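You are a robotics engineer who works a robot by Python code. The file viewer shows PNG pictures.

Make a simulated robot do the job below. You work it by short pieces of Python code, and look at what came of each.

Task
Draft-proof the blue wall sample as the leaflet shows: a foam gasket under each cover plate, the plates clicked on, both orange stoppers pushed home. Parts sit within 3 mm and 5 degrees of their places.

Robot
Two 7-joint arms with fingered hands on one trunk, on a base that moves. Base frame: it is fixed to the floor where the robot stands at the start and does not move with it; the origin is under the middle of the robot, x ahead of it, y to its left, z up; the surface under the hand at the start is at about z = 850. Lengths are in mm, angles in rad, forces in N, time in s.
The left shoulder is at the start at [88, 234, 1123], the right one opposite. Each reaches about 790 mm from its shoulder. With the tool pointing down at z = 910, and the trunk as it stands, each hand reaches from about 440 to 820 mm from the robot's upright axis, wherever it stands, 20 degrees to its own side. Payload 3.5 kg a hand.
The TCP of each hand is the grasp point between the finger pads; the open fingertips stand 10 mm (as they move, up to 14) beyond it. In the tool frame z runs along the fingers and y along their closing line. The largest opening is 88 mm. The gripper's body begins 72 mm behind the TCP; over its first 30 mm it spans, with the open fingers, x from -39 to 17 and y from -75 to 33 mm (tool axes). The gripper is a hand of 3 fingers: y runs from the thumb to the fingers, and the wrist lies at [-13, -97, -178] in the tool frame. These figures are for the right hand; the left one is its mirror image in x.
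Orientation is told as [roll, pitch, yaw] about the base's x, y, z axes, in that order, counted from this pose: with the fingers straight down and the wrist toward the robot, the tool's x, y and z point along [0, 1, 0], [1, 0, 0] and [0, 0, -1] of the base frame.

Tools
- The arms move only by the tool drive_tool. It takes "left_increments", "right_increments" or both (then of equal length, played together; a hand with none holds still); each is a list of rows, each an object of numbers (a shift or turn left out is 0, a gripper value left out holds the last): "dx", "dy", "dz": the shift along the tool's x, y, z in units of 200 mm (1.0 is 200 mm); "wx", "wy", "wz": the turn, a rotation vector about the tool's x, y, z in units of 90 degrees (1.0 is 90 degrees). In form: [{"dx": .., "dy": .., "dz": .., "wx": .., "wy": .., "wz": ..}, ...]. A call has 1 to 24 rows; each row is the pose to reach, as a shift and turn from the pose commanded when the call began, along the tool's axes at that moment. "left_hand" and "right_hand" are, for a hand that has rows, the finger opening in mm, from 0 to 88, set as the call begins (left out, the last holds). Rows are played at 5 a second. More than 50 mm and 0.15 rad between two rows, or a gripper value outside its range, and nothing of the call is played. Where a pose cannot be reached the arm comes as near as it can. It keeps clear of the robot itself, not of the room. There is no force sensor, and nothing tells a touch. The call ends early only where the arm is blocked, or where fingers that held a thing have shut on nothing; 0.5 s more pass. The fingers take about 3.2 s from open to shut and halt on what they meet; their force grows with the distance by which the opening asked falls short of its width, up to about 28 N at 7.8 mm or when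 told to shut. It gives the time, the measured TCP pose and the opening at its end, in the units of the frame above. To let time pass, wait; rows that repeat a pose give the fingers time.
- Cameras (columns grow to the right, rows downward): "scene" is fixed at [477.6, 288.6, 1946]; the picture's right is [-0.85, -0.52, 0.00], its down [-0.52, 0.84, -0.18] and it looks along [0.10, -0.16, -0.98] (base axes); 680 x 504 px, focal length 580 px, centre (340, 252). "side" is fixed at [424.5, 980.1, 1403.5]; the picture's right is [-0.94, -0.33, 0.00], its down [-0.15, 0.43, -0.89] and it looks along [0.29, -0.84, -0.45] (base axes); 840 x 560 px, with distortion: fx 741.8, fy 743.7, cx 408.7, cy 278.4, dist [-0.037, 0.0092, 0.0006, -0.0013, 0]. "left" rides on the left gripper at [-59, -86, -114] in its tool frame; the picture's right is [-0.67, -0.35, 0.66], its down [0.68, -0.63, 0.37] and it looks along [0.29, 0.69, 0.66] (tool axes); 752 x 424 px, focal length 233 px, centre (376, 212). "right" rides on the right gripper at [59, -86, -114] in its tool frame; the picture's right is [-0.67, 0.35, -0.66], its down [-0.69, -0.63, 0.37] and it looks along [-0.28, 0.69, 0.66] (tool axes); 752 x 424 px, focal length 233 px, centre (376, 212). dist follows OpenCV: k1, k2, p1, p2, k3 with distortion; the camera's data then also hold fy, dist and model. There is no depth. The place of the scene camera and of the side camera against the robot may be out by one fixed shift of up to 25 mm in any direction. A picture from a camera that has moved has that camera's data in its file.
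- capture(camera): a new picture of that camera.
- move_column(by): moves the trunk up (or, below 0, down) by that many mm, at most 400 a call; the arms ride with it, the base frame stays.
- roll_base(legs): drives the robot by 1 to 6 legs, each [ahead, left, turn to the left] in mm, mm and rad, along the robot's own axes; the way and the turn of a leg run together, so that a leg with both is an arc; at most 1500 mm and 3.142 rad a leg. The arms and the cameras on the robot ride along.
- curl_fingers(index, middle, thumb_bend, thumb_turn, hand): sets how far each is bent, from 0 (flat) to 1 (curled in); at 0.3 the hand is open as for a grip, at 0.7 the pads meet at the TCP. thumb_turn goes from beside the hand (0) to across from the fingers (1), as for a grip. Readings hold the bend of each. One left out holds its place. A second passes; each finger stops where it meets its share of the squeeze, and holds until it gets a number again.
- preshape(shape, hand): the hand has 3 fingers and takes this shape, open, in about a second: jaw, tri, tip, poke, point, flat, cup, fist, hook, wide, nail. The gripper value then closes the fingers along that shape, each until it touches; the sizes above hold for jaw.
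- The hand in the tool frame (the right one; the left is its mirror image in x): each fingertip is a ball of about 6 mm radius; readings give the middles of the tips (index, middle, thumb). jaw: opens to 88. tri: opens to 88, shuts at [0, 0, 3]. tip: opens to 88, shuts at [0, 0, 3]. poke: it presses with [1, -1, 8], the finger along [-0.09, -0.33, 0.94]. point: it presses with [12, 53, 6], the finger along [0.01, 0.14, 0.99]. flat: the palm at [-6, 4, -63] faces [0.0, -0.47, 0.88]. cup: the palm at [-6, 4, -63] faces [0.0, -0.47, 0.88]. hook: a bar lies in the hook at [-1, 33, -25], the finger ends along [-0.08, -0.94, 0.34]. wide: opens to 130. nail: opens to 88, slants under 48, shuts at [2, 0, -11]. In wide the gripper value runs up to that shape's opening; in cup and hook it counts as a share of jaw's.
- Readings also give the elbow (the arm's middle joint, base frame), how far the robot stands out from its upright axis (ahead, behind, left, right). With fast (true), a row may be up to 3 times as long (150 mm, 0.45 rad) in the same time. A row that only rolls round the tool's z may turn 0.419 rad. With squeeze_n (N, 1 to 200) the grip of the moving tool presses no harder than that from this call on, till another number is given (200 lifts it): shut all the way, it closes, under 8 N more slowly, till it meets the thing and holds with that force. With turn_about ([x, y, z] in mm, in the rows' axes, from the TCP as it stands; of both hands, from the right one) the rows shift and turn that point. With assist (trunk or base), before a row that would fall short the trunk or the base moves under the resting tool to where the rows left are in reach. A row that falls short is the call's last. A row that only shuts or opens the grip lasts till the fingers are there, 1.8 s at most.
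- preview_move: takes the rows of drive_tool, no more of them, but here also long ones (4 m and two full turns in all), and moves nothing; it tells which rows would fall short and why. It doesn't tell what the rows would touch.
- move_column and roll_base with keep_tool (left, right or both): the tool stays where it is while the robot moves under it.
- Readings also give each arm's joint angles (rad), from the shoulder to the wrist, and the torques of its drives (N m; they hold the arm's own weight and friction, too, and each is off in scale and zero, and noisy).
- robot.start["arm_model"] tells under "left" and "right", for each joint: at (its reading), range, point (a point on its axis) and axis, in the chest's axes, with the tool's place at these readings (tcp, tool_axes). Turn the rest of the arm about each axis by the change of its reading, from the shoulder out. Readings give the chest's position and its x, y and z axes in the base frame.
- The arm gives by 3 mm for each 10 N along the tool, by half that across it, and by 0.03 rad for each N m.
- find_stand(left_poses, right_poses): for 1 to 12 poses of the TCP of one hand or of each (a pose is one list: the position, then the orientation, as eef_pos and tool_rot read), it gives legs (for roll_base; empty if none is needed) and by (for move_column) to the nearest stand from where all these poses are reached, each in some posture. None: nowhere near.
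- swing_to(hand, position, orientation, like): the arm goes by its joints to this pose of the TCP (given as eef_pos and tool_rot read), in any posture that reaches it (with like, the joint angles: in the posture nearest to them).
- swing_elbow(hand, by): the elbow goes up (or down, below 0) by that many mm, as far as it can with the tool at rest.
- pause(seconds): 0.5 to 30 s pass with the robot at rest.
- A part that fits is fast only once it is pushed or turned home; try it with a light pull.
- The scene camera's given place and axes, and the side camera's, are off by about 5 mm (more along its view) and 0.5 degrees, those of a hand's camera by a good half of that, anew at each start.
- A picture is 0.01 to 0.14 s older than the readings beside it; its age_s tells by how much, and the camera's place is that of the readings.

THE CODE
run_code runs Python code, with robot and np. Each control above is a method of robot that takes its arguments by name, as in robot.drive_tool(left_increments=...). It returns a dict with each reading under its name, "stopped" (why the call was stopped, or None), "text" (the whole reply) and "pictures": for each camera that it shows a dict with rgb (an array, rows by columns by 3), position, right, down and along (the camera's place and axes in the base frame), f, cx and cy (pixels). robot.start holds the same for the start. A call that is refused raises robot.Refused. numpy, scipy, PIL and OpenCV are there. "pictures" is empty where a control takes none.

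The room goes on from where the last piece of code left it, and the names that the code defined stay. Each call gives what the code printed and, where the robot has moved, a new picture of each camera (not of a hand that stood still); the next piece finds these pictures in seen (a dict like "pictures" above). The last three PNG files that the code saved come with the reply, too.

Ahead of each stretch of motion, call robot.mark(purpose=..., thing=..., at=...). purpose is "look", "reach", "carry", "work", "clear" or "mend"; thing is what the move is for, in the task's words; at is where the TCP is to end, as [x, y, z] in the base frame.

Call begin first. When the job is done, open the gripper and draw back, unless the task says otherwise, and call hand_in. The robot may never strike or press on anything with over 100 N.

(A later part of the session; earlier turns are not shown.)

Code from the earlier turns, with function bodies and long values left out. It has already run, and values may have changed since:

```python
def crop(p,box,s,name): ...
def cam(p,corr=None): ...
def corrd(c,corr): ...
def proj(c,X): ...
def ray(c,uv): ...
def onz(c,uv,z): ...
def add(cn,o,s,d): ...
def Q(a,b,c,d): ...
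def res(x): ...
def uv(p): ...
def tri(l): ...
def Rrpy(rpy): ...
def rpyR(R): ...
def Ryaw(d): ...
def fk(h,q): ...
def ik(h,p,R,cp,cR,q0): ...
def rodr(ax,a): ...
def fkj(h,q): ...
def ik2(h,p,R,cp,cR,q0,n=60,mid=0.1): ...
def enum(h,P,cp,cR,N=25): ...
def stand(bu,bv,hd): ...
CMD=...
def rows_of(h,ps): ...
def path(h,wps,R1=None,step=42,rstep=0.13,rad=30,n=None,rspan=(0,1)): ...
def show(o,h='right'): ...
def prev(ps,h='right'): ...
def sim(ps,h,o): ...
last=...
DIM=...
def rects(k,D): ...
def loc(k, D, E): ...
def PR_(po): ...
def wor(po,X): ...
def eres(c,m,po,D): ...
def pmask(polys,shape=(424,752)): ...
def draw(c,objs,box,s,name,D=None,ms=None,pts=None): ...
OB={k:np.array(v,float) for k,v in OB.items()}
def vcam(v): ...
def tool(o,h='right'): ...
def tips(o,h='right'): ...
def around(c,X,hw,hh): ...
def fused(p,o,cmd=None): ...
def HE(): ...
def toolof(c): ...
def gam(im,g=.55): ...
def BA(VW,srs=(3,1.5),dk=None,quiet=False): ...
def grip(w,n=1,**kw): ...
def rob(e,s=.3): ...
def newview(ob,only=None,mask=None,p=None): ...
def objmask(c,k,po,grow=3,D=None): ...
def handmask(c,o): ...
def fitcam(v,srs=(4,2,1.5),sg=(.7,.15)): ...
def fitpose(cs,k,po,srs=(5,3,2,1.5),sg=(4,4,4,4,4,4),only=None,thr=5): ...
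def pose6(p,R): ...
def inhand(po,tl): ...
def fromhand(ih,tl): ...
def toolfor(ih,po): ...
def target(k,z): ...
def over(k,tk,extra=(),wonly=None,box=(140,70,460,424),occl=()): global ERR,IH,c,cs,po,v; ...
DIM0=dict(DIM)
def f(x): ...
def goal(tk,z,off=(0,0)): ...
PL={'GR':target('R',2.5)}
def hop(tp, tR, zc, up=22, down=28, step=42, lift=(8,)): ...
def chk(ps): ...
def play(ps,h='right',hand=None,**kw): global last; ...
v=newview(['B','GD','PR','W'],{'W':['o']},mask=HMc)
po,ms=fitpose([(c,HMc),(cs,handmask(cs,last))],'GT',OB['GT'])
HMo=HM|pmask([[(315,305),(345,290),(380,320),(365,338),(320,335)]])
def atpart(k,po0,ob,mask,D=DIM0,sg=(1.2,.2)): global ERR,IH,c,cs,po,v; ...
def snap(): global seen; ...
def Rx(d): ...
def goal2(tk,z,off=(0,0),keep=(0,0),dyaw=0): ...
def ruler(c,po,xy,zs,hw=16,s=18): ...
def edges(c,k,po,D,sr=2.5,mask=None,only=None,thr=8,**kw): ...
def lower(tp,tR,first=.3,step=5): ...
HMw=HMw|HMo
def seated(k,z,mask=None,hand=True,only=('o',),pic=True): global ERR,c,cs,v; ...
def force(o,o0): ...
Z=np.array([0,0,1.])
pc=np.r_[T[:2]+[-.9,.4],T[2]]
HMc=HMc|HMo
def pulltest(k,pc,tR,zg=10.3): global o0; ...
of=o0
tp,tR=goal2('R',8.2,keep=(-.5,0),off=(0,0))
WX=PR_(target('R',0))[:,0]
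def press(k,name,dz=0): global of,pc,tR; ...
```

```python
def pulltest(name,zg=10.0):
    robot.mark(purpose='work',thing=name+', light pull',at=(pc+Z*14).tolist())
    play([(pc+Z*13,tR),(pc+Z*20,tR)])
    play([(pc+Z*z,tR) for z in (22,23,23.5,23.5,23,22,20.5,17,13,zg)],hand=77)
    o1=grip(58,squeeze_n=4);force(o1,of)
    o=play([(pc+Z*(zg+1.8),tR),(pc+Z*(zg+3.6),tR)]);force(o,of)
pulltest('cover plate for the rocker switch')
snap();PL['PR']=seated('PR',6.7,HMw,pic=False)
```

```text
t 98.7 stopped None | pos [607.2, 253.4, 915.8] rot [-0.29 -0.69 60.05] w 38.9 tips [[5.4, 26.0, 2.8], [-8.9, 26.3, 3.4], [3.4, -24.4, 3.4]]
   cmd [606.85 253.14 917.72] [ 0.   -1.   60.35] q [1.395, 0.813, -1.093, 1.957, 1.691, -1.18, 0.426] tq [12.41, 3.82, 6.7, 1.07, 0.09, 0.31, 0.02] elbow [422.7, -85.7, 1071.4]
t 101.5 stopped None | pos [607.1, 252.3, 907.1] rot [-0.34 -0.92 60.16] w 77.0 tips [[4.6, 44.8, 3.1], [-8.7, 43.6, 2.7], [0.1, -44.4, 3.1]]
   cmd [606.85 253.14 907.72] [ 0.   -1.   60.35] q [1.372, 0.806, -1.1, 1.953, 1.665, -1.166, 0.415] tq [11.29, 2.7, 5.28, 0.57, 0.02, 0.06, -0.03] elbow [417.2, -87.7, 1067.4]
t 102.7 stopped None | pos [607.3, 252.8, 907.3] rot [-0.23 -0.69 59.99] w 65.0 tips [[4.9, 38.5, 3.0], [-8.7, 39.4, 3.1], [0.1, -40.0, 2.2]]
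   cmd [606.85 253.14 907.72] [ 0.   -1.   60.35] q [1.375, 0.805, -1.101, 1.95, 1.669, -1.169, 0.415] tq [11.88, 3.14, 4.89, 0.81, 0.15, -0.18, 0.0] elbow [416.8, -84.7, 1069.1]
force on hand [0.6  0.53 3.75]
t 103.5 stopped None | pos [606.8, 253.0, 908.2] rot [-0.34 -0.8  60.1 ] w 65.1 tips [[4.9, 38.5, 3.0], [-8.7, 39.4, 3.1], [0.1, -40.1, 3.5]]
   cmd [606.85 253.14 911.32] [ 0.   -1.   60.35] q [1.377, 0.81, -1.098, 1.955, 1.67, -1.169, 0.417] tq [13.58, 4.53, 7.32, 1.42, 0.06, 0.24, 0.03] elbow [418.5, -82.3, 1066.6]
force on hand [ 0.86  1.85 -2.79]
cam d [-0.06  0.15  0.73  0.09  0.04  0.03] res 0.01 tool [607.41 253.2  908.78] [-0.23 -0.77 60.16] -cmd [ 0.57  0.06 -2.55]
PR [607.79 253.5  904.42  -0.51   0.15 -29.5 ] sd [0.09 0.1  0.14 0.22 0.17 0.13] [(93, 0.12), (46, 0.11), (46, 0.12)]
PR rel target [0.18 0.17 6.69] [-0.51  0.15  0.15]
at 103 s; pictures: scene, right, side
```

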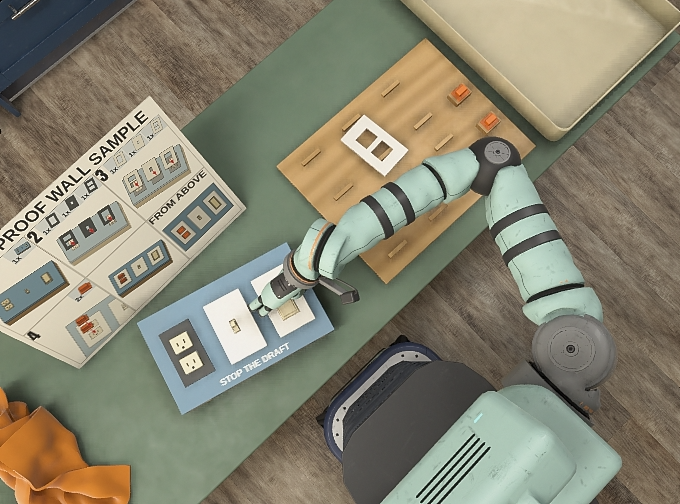

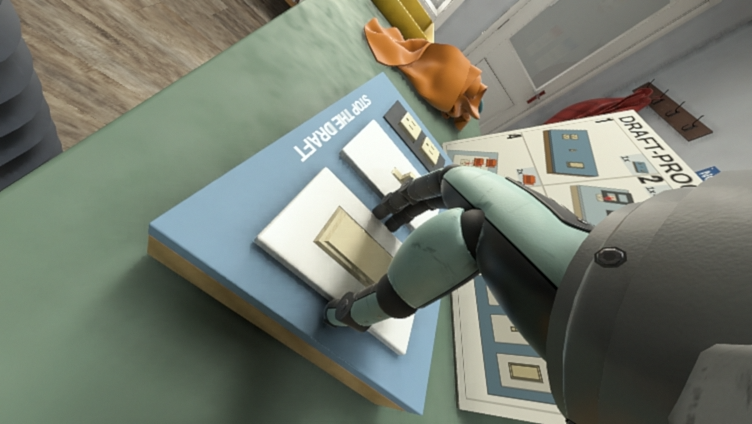

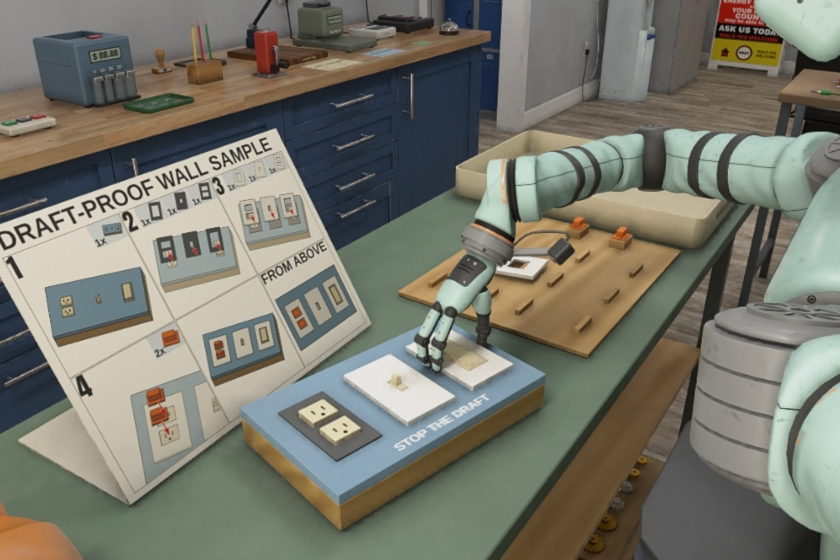

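```python
robot.mark(purpose='clear',thing='cover plate for the rocker switch',at=[607,253,940])
o=play([CMD['right']],hand=79,squeeze_n=200)
tR=PR_(OB['PD'])@Ryaw(90)@Rx(-1.2);tp=OB['PD'][:3]+[0,.7,1.3]
ps=hop(tp,tR,945,up=18,down=28);chk(ps)
robot.mark(purpose='reach',thing='cover plate for the outlet',at=tp.tolist())
o=play(ps)
snap();atpart('PD',OB['PD'],['B','W'],HMw)
```

```text
t 104.6 stopped None | pos [606.4, 252.9, 910.7] rot [-0.34 -0.92 60.1 ] w 77.5 tips [[4.6, 45.5, 3.4], [-8.3, 45.9, 3.9], [0.0, -45.9, 1.9]]
   cmd [606.85 253.14 911.32] [ 0.   -1.   60.35] q [1.377, 0.81, -1.098, 1.955, 1.672, -1.169, 0.417] tq [12.83, 3.14, 6.44, 1.22, 0.12, 0.26, 0.02] elbow [419.7, -86.8, 1069.9]
15 every row is in reach
t 108.1 stopped None | pos [621.5, -91.6, 869.7] rot [ 3.67 -1.38 79.3 ] w 77.5 tips [[4.6, 45.5, 3.4], [-8.3, 45.9, 3.9], [-0.2, -46.4, 1.6]]
   cmd [621.17 -90.01 870.61] [ 3.62 -1.54 79.52] q [1.141, 1.073, -0.836, 1.08, 2.618, -1.852, -0.867] tq [13.48, 7.97, 5.58, 1.48, 0.39, 0.19, 0.03] elbow [339.0, -148.8, 1058.7]
cam d [-0.65  1.1  -0.48 -0.07 -0.05  0.02] res 0.14 tool [621.11 -92.04 869.77] [ 3.6  -1.51 79.39] -cmd [-0.05 -2.03 -0.84]
PD [621.35 -91.17 869.37   0.33   3.92 -10.38] sd [0.07 0.13 0.15 0.26 0.2  0.15] [(182, 0.24), (61, 0.13)]
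in hand [-0.1   0.89  0.42]
tips in part frame [[-4.6, 44.7, -2.1], [8.3, 45.1, -2.5], [-0.0, -47.3, -2.2]]
at 108 s; pictures: scene, right, side, a.png
```

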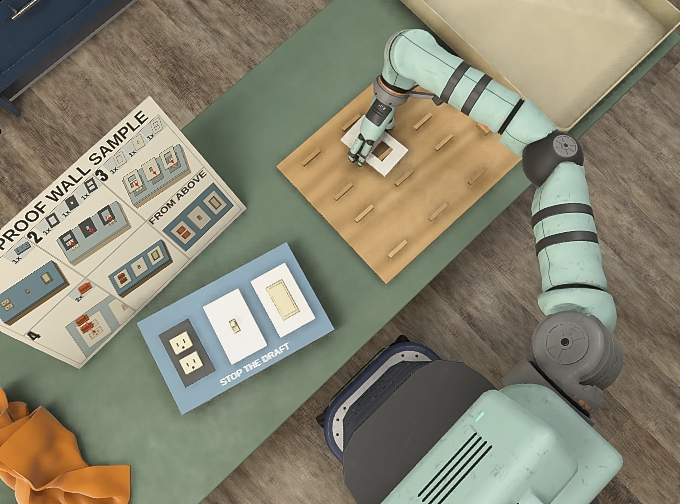

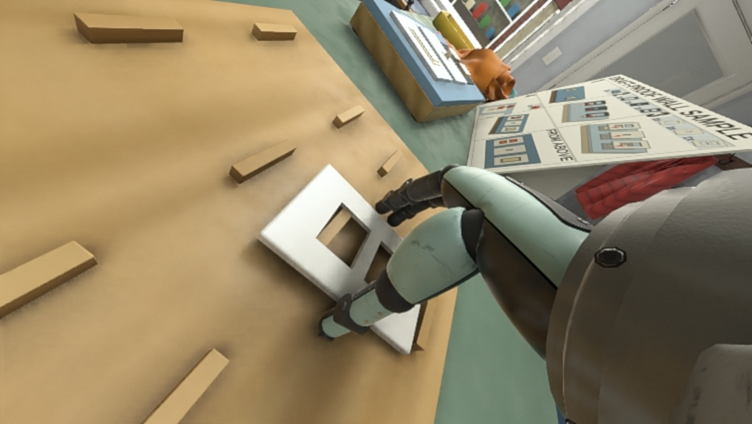

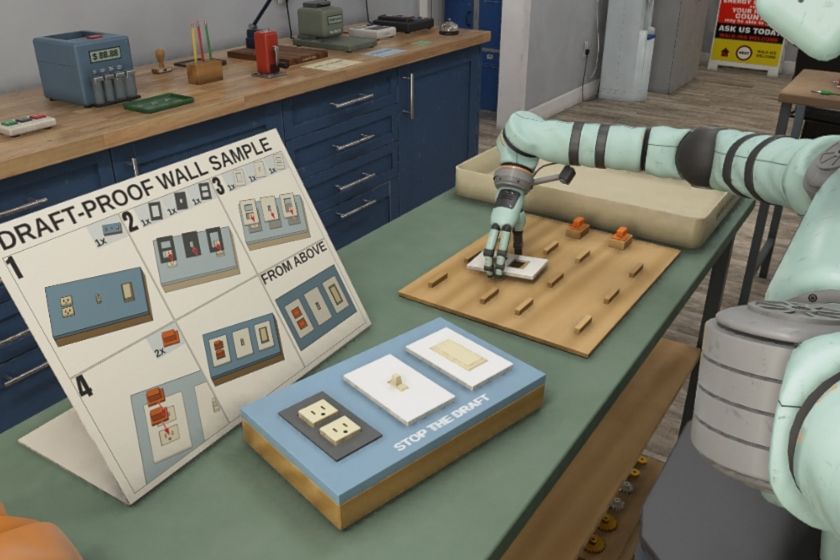

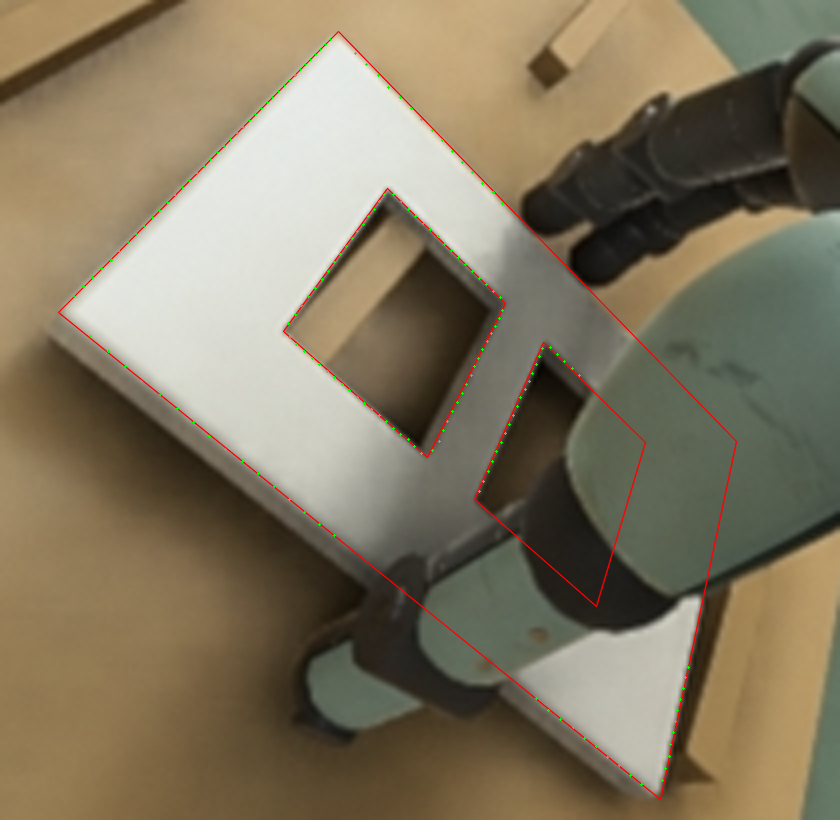

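```python
tp=CMD['right'][0]+[0,.5,1.7];tR=CMD['right'][1]
o=play([(tp,tR)]*5,hand=0,squeeze_n=5)
for D in (DIM,DIM0): D.update(pdL=28.6,pdW=33.4)
snap();atpart('PD',po,['B','W'],HMo)
```

```text
t 109.3 stopped None | pos [620.1, -91.3, 870.8] rot [ 3.67 -1.26 79.3 ] w 66.0 tips [[5.6, 38.1, 2.6], [-9.1, 39.4, 3.2], [-0.3, -40.6, 2.4]]
   cmd [621.17 -89.51 872.31] [ 3.62 -1.54 79.52] q [1.143, 1.077, -0.836, 1.087, 2.62, -1.852, -0.862] tq [13.36, 7.4, 5.47, 1.11, 0.5, 0.11, 0.04] elbow [337.7, -147.2, 1059.0]
cam d [-0.25  1.02 -0.47 -0.04 -0.12  0.01] res 0.13 tool [620.68 -91.73 871.47] [ 3.57 -1.49 79.33] -cmd [-0.49 -2.22 -0.84]
PD [621.16 -92.23 869.36   0.29   3.94 -10.22] sd [0.08 0.13 0.16 0.28 0.21 0.15] [(185, 0.25), (57, 0.14)]
in hand [-0.69 -0.45  2.07]
tips in part frame [[-6.1, 38.6, 0.3], [8.7, 39.8, -0.2], [-0.6, -40.1, -1.2]]
at 109 s; pictures: scene, right, side, a.png
```

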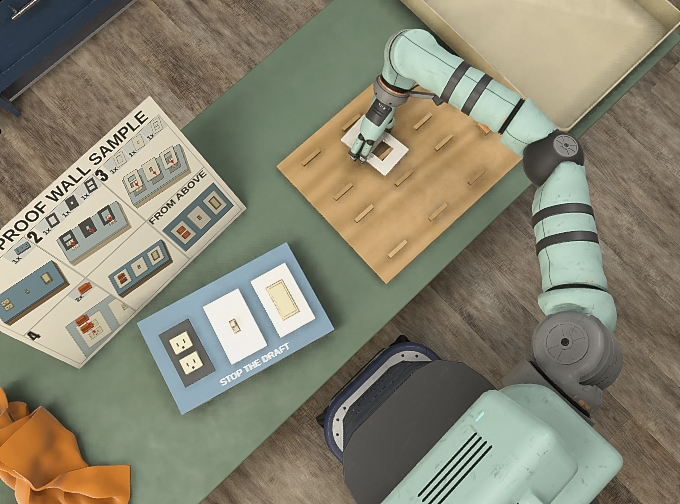

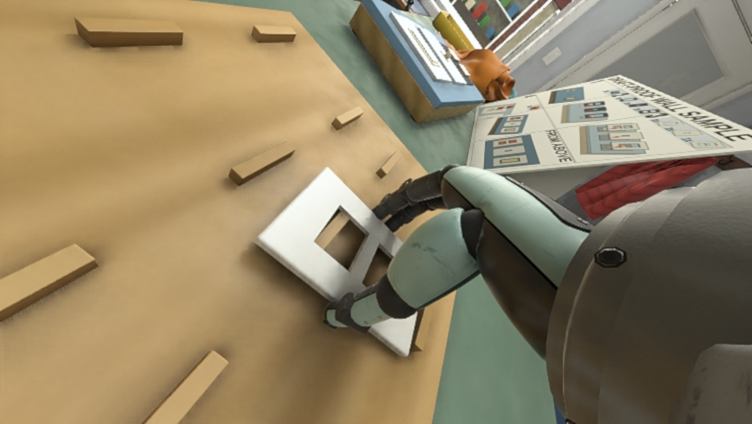

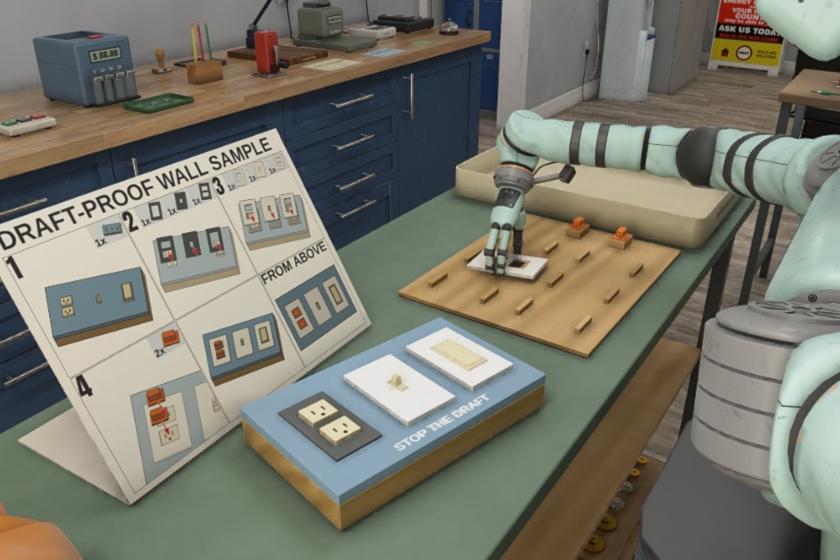

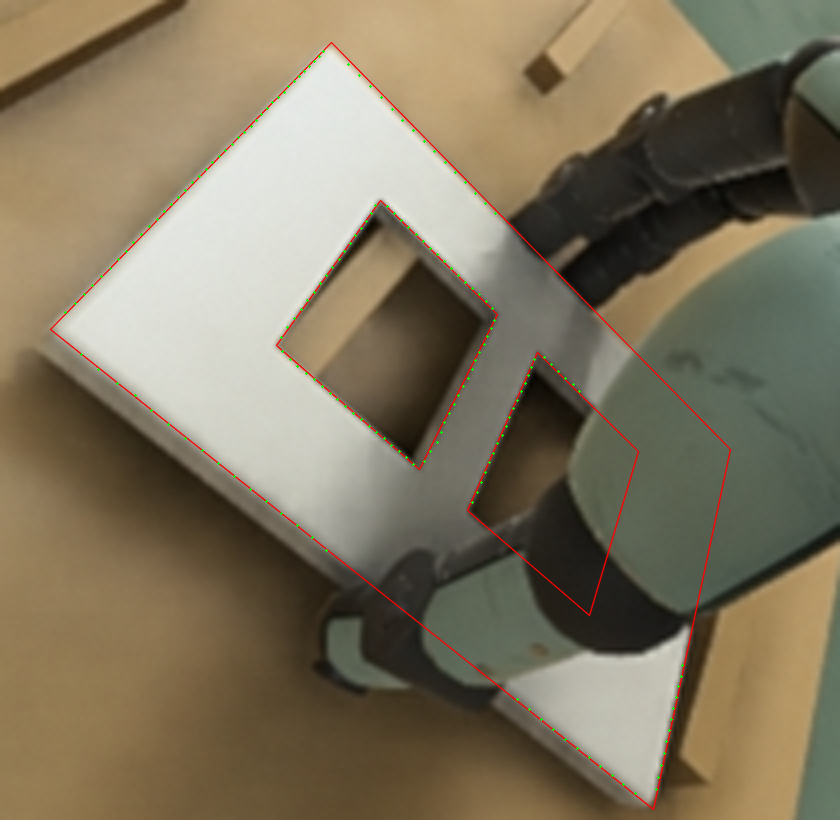

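```python
ERR=(np.array([.3,.2,-1.5]),np.eye(3))
tp,tR=goal2('D',21,keep=(0,0))
p0,Rc=CMD['right'];sv=CMD['right'];CMD['right']=(p0+Z*5,Rc);ps=[(p0+Z*1.5,Rc),(p0+Z*5,Rc)]+hop(tp,tR,955,up=20,down=12,step=40);CMD['right']=sv;chk(ps)
robot.mark(purpose='carry',thing='cover plate for the outlet',at=[float(tp[0]),float(tp[1]),909])
o=play(ps)
if not o['stopped']:
    snap();over('PD','D',box=(100,70,460,424),wonly=['o'])
```

```text
22 every row is in reach
t 114.7 stopped None | pos [701.3, 418.7, 919.5] rot [-0.29 -1.15 60.1 ] w 66.0 tips [[5.9, 37.9, 4.6], [-9.1, 39.4, 3.2], [-0.3, -40.6, 2.4]]
   cmd [700.83 419.07 922.31] [-0.37 -1.23 60.  ] q [1.66, 0.232, -1.199, 1.244, 1.717, -1.107, 0.318] tq [14.78, 3.47, 6.15, 1.09, 0.07, 0.24, 0.05] elbow [495.2, 86.1, 1090.7]
cam d [ 0.1   0.13  0.19 -0.04 -0.01  0.02] res 0.11 tool [701.34 418.96 920.56] [-0.29 -1.17 60.16] -cmd [ 0.51 -0.11 -1.74]
PD [701.4  418.26 918.71  -0.35  -0.4  -29.32] sd [0.16 0.18 0.25 0.4  0.35 0.17] [(173, 0.15)]
PD [701.41 418.23 918.82  -0.17  -1.17 -29.44] sd [0.08 0.09 0.14 0.26 0.2  0.13] [(172, 0.13), (91, 0.14), (52, 0.13)]
in hand [-0.41 -0.64  1.73] rel target [ 0.05 -0.36 21.08] [-0.17 -1.17  0.21]
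at 115 s; pictures: scene, right, side, a.png, b.png
```

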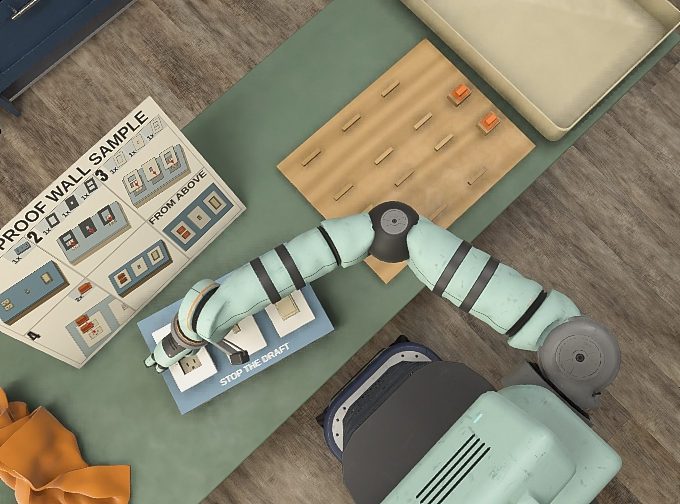

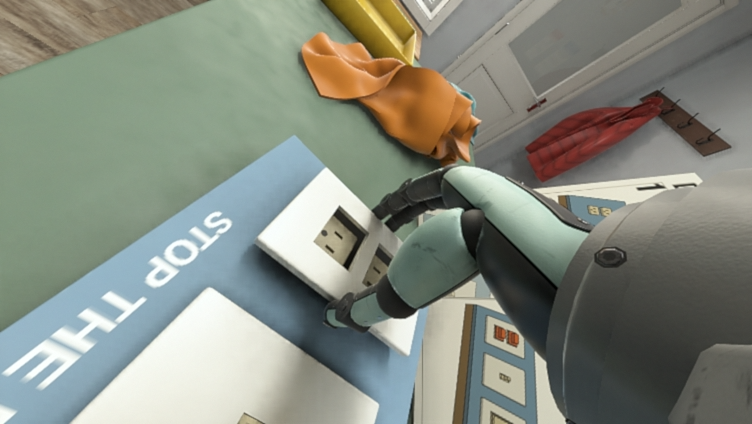

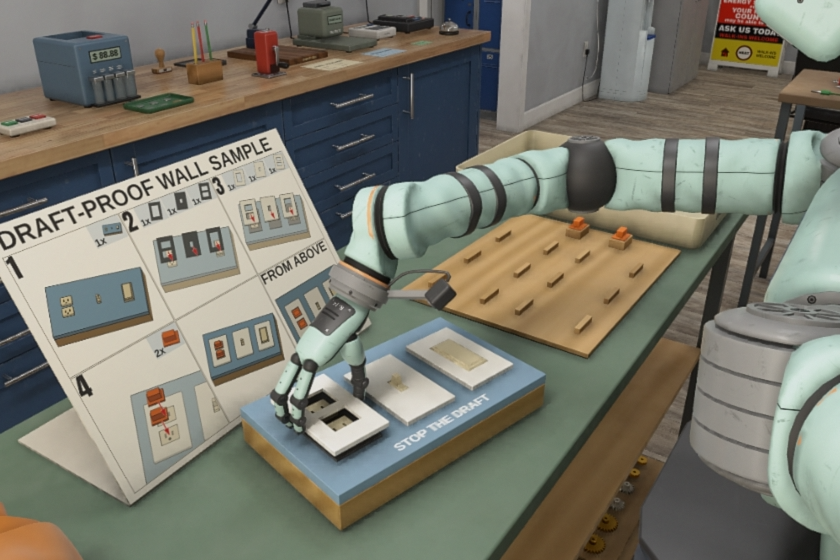

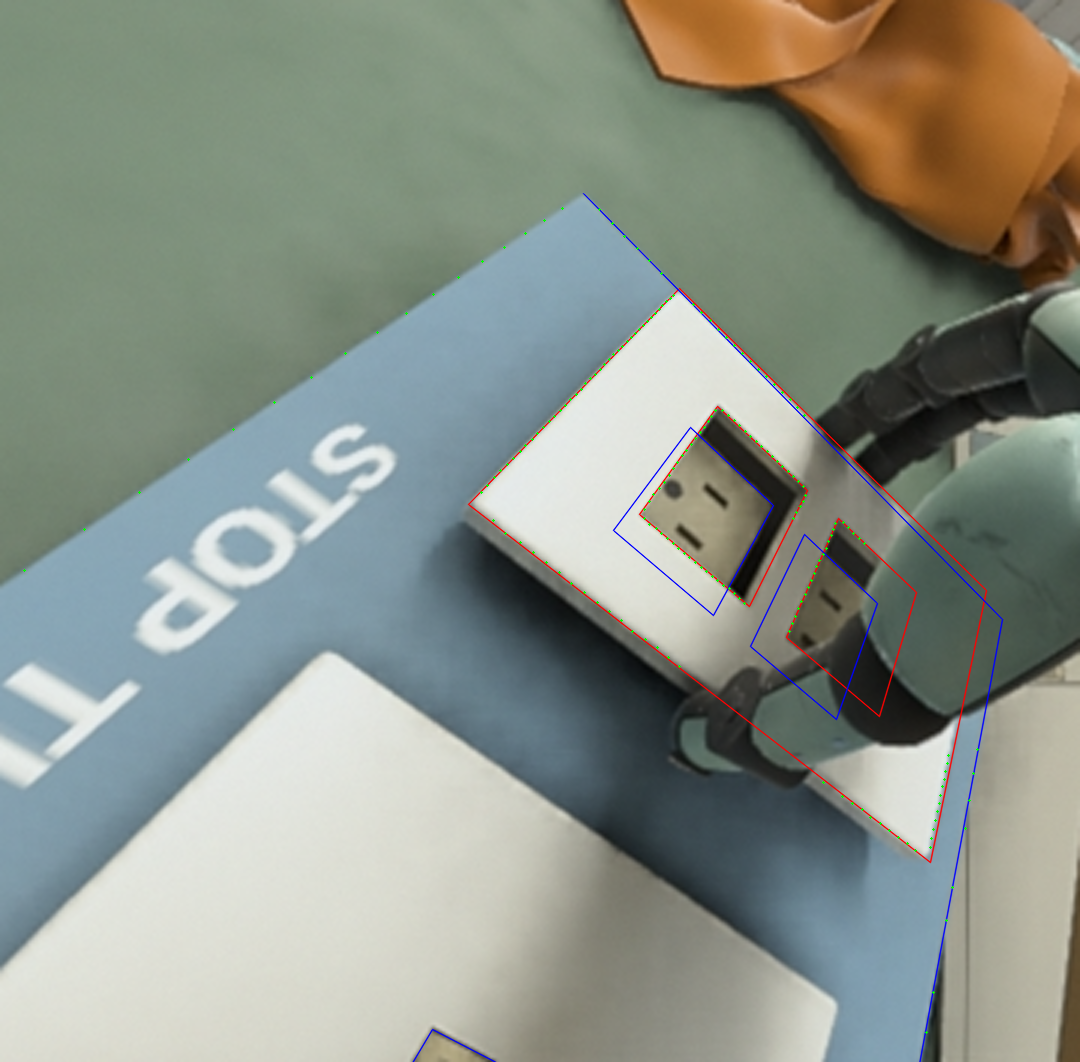

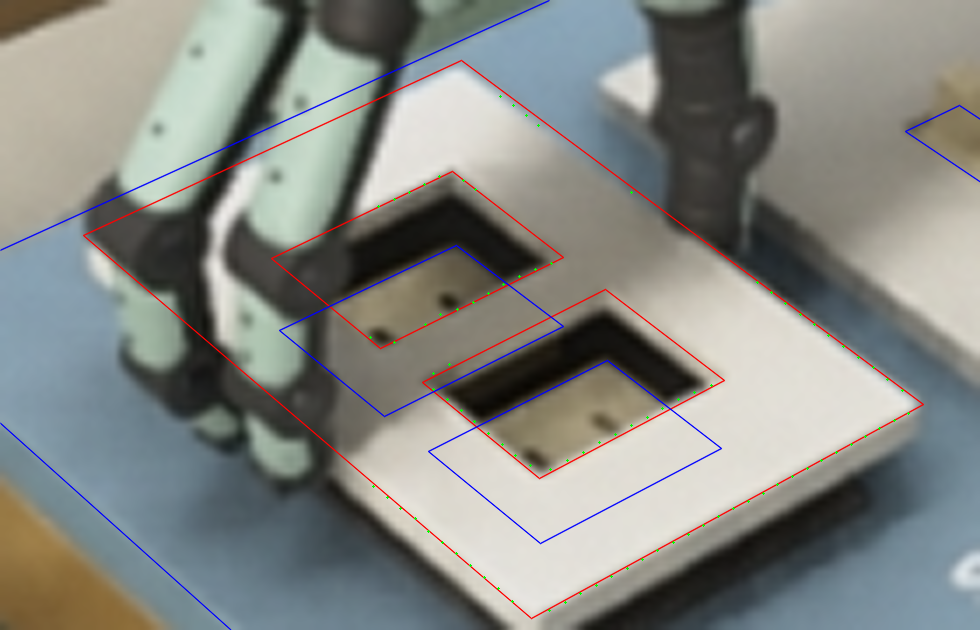

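```python
tp,tR=goal2('D',8.6,keep=(-.3,-.1),off=(.1,.15));print(tp,np.degrees(rpyR(tR)))
robot.mark(purpose='carry',thing='cover plate for the outlet',at=tp.tolist())
of=last;o=lower(tp,tR,step=3.2);force(o,of)
snap();over('PD','D',box=(100,70,460,424),wonly=['o']);crop(gam(seen['right']['rgb'],.8),(245,155,455,360),5,'a.png')
```

```text
[701.16 419.48 909.83] [ 0.7  -1.1  59.77]
t 116.4 stopped None | pos [702.9, 419.7, 907.2] rot [ 0.57 -0.74 59.7 ] w 63.7 tips [[4.7, 37.3, 2.6], [-9.1, 39.4, 3.2], [-0.3, -40.6, 2.4]]
   cmd [701.16 419.48 909.83] [ 0.7  -1.1  59.77] q [1.641, 0.218, -1.204, 1.222, 1.712, -1.096, 0.307] tq [14.68, 3.51, 6.04, 1.26, 0.05, 0.25, 0.04] elbow [496.3, 92.0, 1084.2]
force on hand [-0.09 -0.13  0.24]
cam d [-0.21  0.14 -0.3   0.07  0.03  0.02] res 0.01 tool [701.95 419.15 908.28] [ 0.63 -0.81 59.7 ] -cmd [ 0.79 -0.32 -1.55]
PD [701.95 418.44 906.48  -1.17   1.29 -30.23] sd [0.15 0.17 0.24 0.34 0.32 0.16] [(183, 0.15)]
PD [702.05 418.6  906.61  -0.29   1.   -30.27] sd [0.07 0.08 0.11 0.24 0.16 0.11] [(184, 0.23), (120, 0.24), (50, 0.13)]
in hand [-0.39 -0.45  1.66] rel target [0.43 0.28 8.87] [-0.29  1.   -0.62]
at 116 s; pictures: scene, right, side, b.png, a.png
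```

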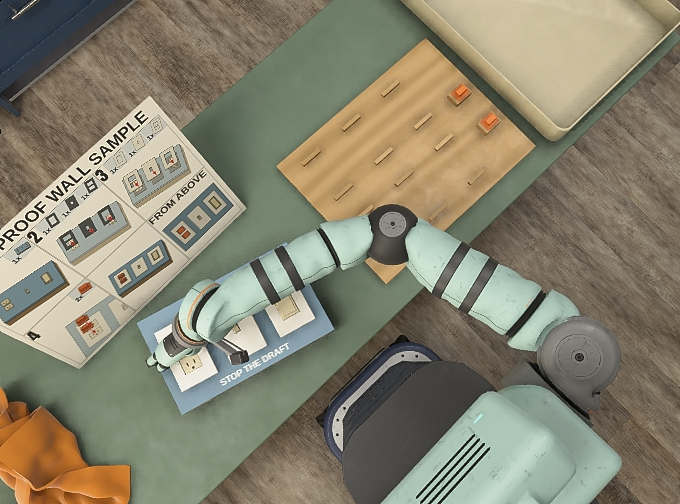

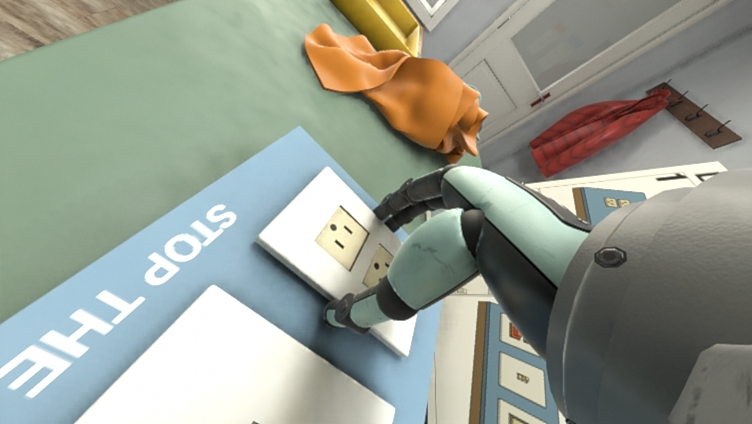

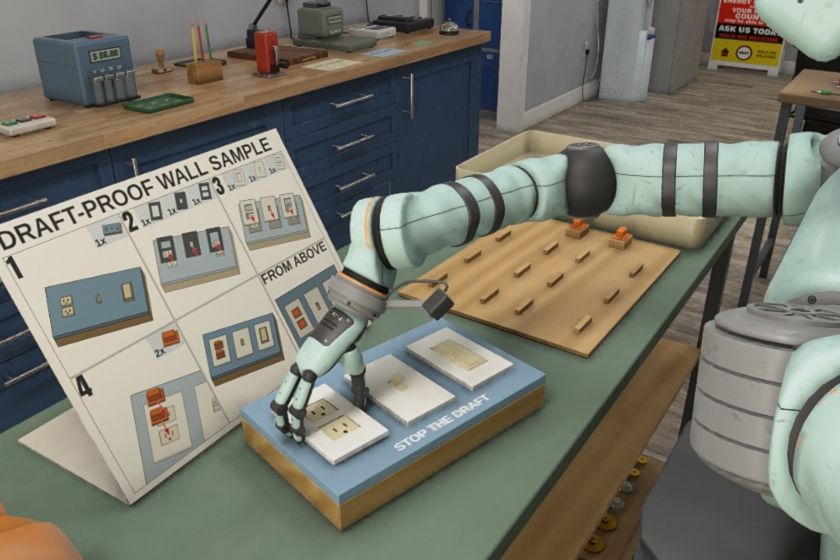

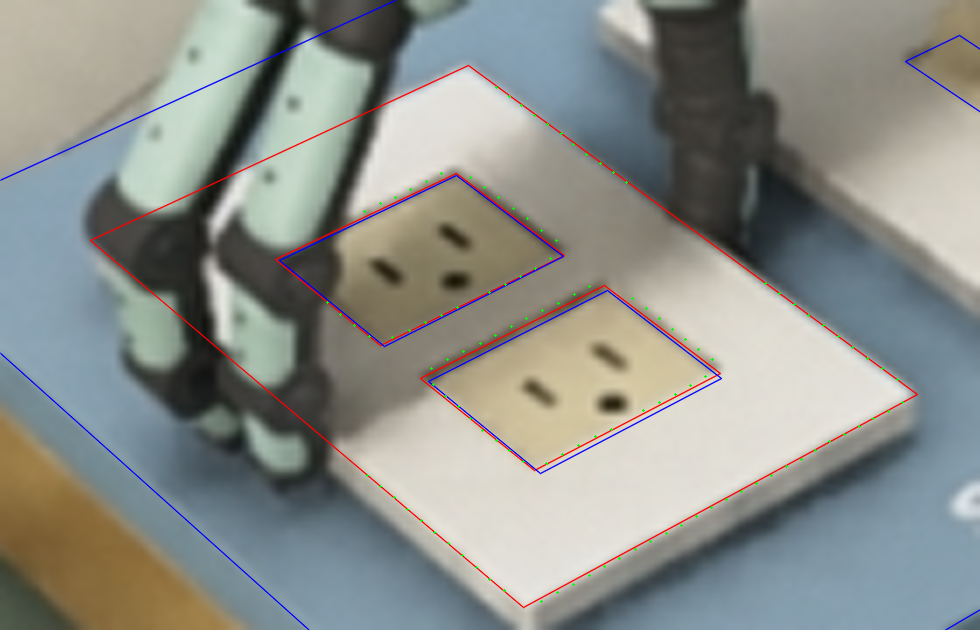

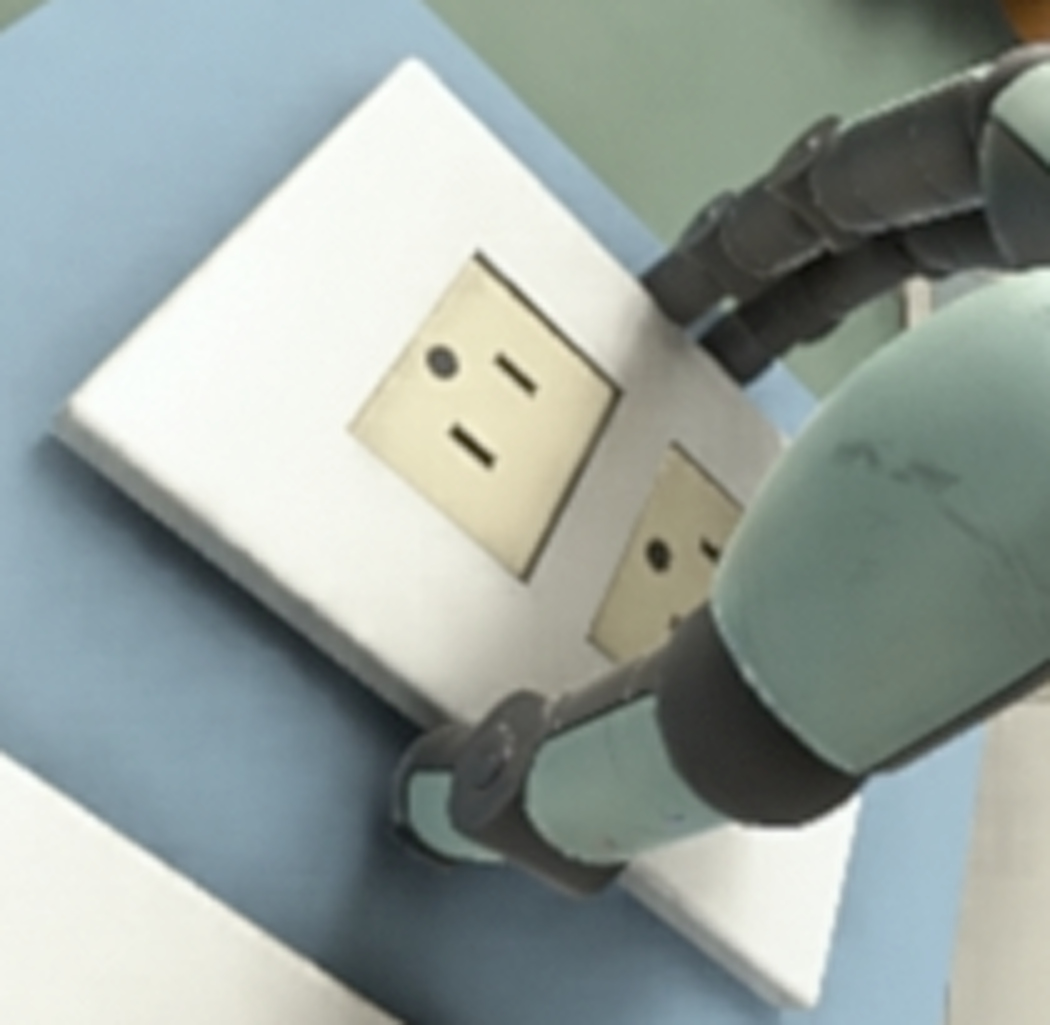

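```python
o=grip(76,squeeze_n=8)
snap();pp=seated('PD',8,HMw,pic=False);vPD=v
assert pp[2]-OB['W'][2]<8.5 and abs(pp[3:5]).max()<1.5
press('PD','cover plate for the outlet',dz=.8)
snap();pp=seated('PD',6.7,HMc)
```

```text
t 117.6 stopped None | pos [702.8, 419.4, 907.4] rot [ 0.57 -0.74 59.7 ] w 74.0 tips [[5.3, 43.4, 2.7], [-8.6, 44.3, 3.0], [0.1, -45.6, 1.2]]
   cmd [701.16 419.48 909.83] [ 0.7  -1.1  59.77] q [1.641, 0.22, -1.206, 1.223, 1.712, -1.098, 0.309] tq [14.69, 2.95, 6.07, 1.21, 0.14, 0.27, 0.02] elbow [496.3, 92.0, 1084.2]
cam d [-0.24  0.13 -0.48  0.08  0.03  0.03] res 0.11 tool [701.74 418.84 908.51] [ 0.61 -0.79 59.69] -cmd [ 0.59 -0.64 -1.32]
PD [701.91 418.27 905.64  -0.32   0.12 -30.12] sd [0.08 0.09 0.12 0.22 0.15 0.11] [(93, 0.03), (63, 0.11), (38, 0.12)]
PD rel target [ 0.47 -0.08  7.9 ] [-0.32  0.12 -0.47]
t 118.4 stopped None | pos [703.1, 420.2, 923.1] rot [-0.06 -0.69 59.99] w 73.4 tips [[5.3, 43.4, 2.7], [-8.6, 44.3, 3.0], [0.1, -45.6, 1.2]]
   cmd [701.16 419.48 924.83] [ 0.   -1.   60.35] q [1.665, 0.229, -1.192, 1.23, 1.73, -1.119, 0.312] tq [15.02, 2.89, 6.19, 0.75, 0.19, 0.18, -0.02] elbow [493.5, 89.6, 1090.8]
t 121.4 stopped None | pos [699.9, 418.6, 915.1] rot [ 0.06 -0.46 60.1 ] w 40.4 tips [[4.8, 26.4, 3.1], [-10.4, 26.5, 3.1], [-1.0, -25.7, 2.2]]
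   cmd [700.84 418.27 903.54] [ 0.   -1.   60.35] q [1.651, 0.216, -1.197, 1.211, 1.726, -1.117, 0.297] tq [2.05, 0.95, -4.54, -0.15, -0.19, -2.1, -0.26] elbow [495.2, 92.4, 1085.1]
force on hand [-0.52 -0.98 28.86]
cam d [ 0.94 -1.01  0.03 -0.08 -0.16 -0.11] res 0.12 tool [700.87 419.59 913.  ] [ 0.01 -0.84 60.1 ] -cmd [0.03 1.32 9.46]
PD [701.46 419.36 904.42  -1.44   0.26 -30.12] sd [0.08 0.09 0.18 0.23 0.23 0.13] [(80, 0.12), (74, 0.38), (36, 0.38)]
PD rel target [-0.46  0.66  6.69] [-1.44  0.26 -0.47]
at 121 s; pictures: scene, right, side, a.png, b.png
```

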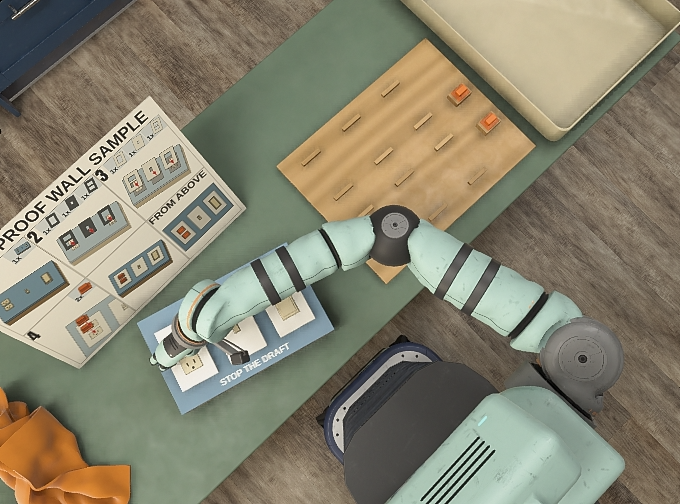

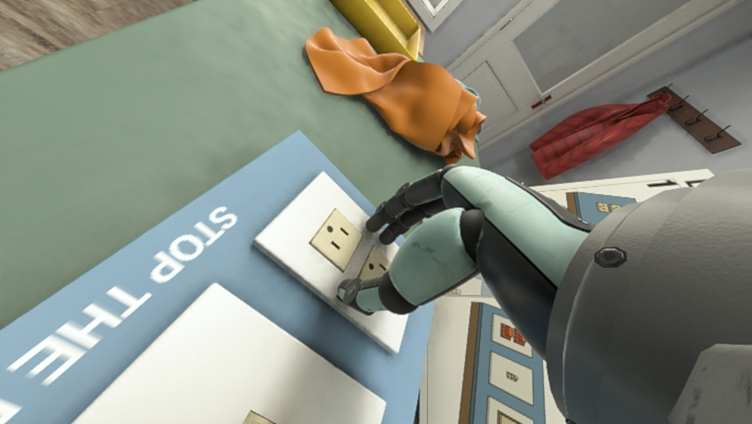

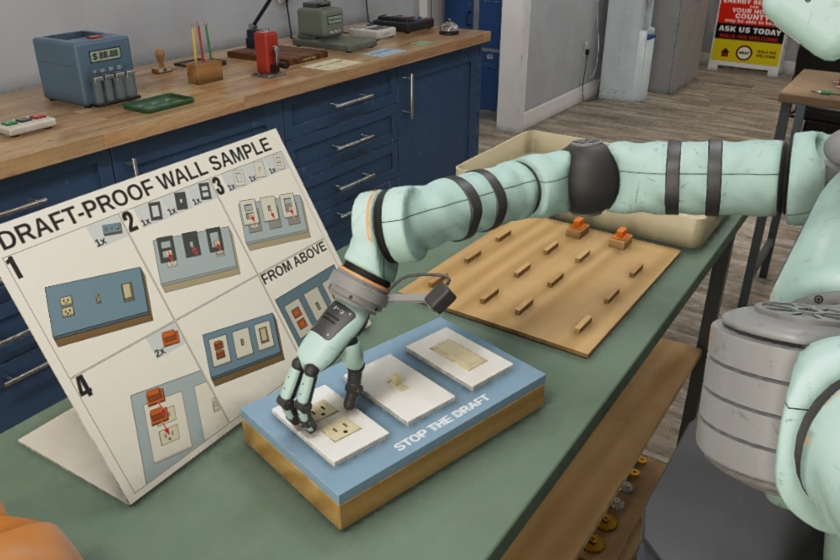

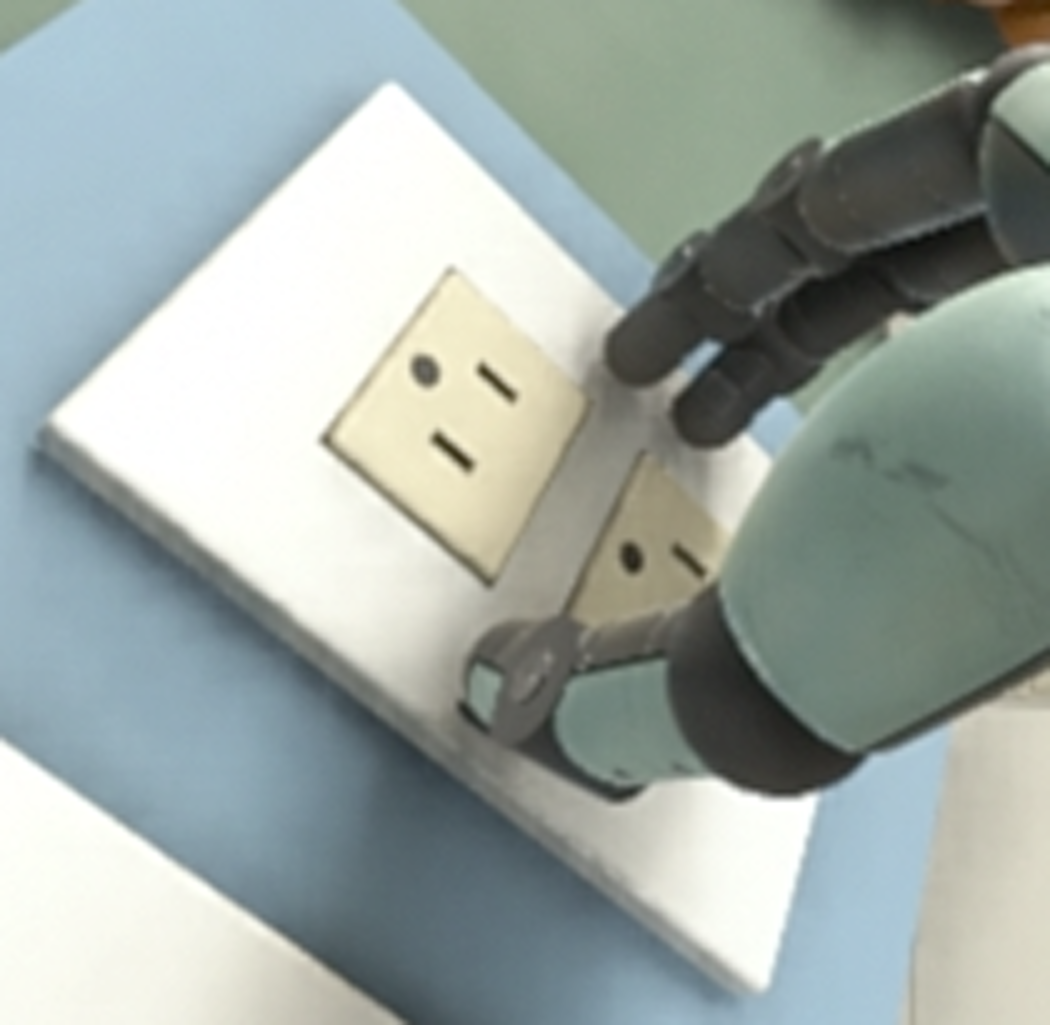

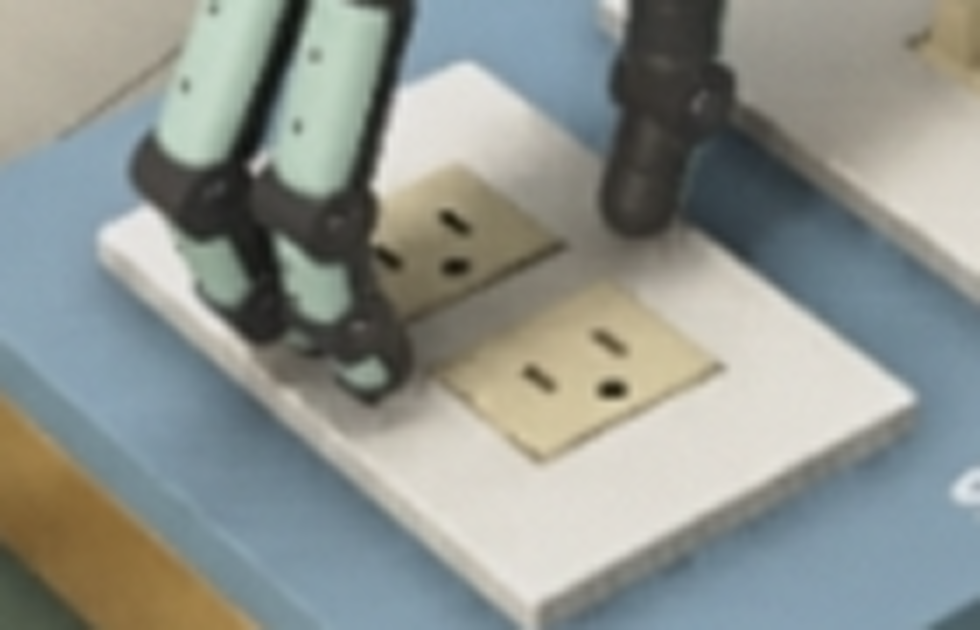

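```python
pulltest('cover plate for the outlet',zg=10.2)
snap();PL['PD']=seated('PD',6.7,HMw,pic=False)
```

```text
t 122.3 stopped None | pos [700.2, 417.5, 917.5] rot [ 0.   -0.63 60.1 ] w 40.7 tips [[4.5, 25.3, 4.6], [-8.7, 26.0, 3.0], [0.2, -28.9, 3.1]]
   cmd [700.84 418.27 918.54] [ 0.   -1.   60.35] q [1.653, 0.23, -1.196, 1.243, 1.716, -1.114, 0.316] tq [14.33, 2.8, 6.44, 0.72, 0.13, 0.32, 0.01] elbow [494.3, 87.9, 1089.1]
t 124.7 stopped None | pos [700.8, 418.6, 907.5] rot [ 0.   -0.86 60.1 ] w 78.0 tips [[4.8, 44.2, 3.8], [-9.2, 45.1, 3.8], [0.1, -44.9, 3.0]]
   cmd [700.84 418.27 908.74] [ 0.   -1.   60.35] q [1.653, 0.23, -1.222, 1.237, 1.714, -1.08, 0.305] tq [14.25, 2.75, 6.08, 0.85, 0.16, 0.25, -0.01] elbow [496.5, 91.0, 1086.5]
t 125.7 stopped None | pos [701.1, 419.0, 907.6] rot [ 0.   -0.69 60.1 ] w 69.5 tips [[4.1, 39.5, 4.0], [-8.8, 40.5, 3.1], [-0.4, -39.9, 2.0]]
   cmd [700.84 418.27 908.74] [ 0.   -1.   60.35] q [1.655, 0.23, -1.222, 1.236, 1.716, -1.082, 0.304] tq [14.39, 2.93, 5.34, 0.57, 0.17, -0.02, 0.06] elbow [492.3, 87.6, 1088.9]
force on hand [0.22 0.29 1.67]
t 126.4 stopped None | pos [702.0, 418.0, 907.6] rot [ 0.   -0.63 60.22] w 69.5 tips [[4.1, 39.5, 4.0], [-8.8, 40.5, 3.1], [-0.4, -39.9, 2.0]]
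   cmd [700.84 418.27 912.34] [ 0.   -1.   60.35] q [1.656, 0.232, -1.222, 1.241, 1.716, -1.084, 0.309] tq [15.58, 3.96, 6.99, 1.33, 0.11, 0.41, 0.07] elbow [493.3, 88.0, 1083.9]
force on hand [-0.21  0.19 -2.34]
cam d [ 0.03  0.21 -0.01  0.04 -0.01  0.01] res 0.01 tool [701.5  417.98 909.49] [-0.02 -0.76 60.21] -cmd [ 0.67 -0.28 -2.85]
PD [701.73 418.66 904.5   -0.37   0.11 -30.04] sd [0.08 0.09 0.12 0.22 0.15 0.12] [(93, 0.02), (60, 0.12), (38, 0.13)]
PD rel target [0.12 0.18 6.77] [-0.37  0.11 -0.39]
at 126 s; pictures: scene, right, side
```

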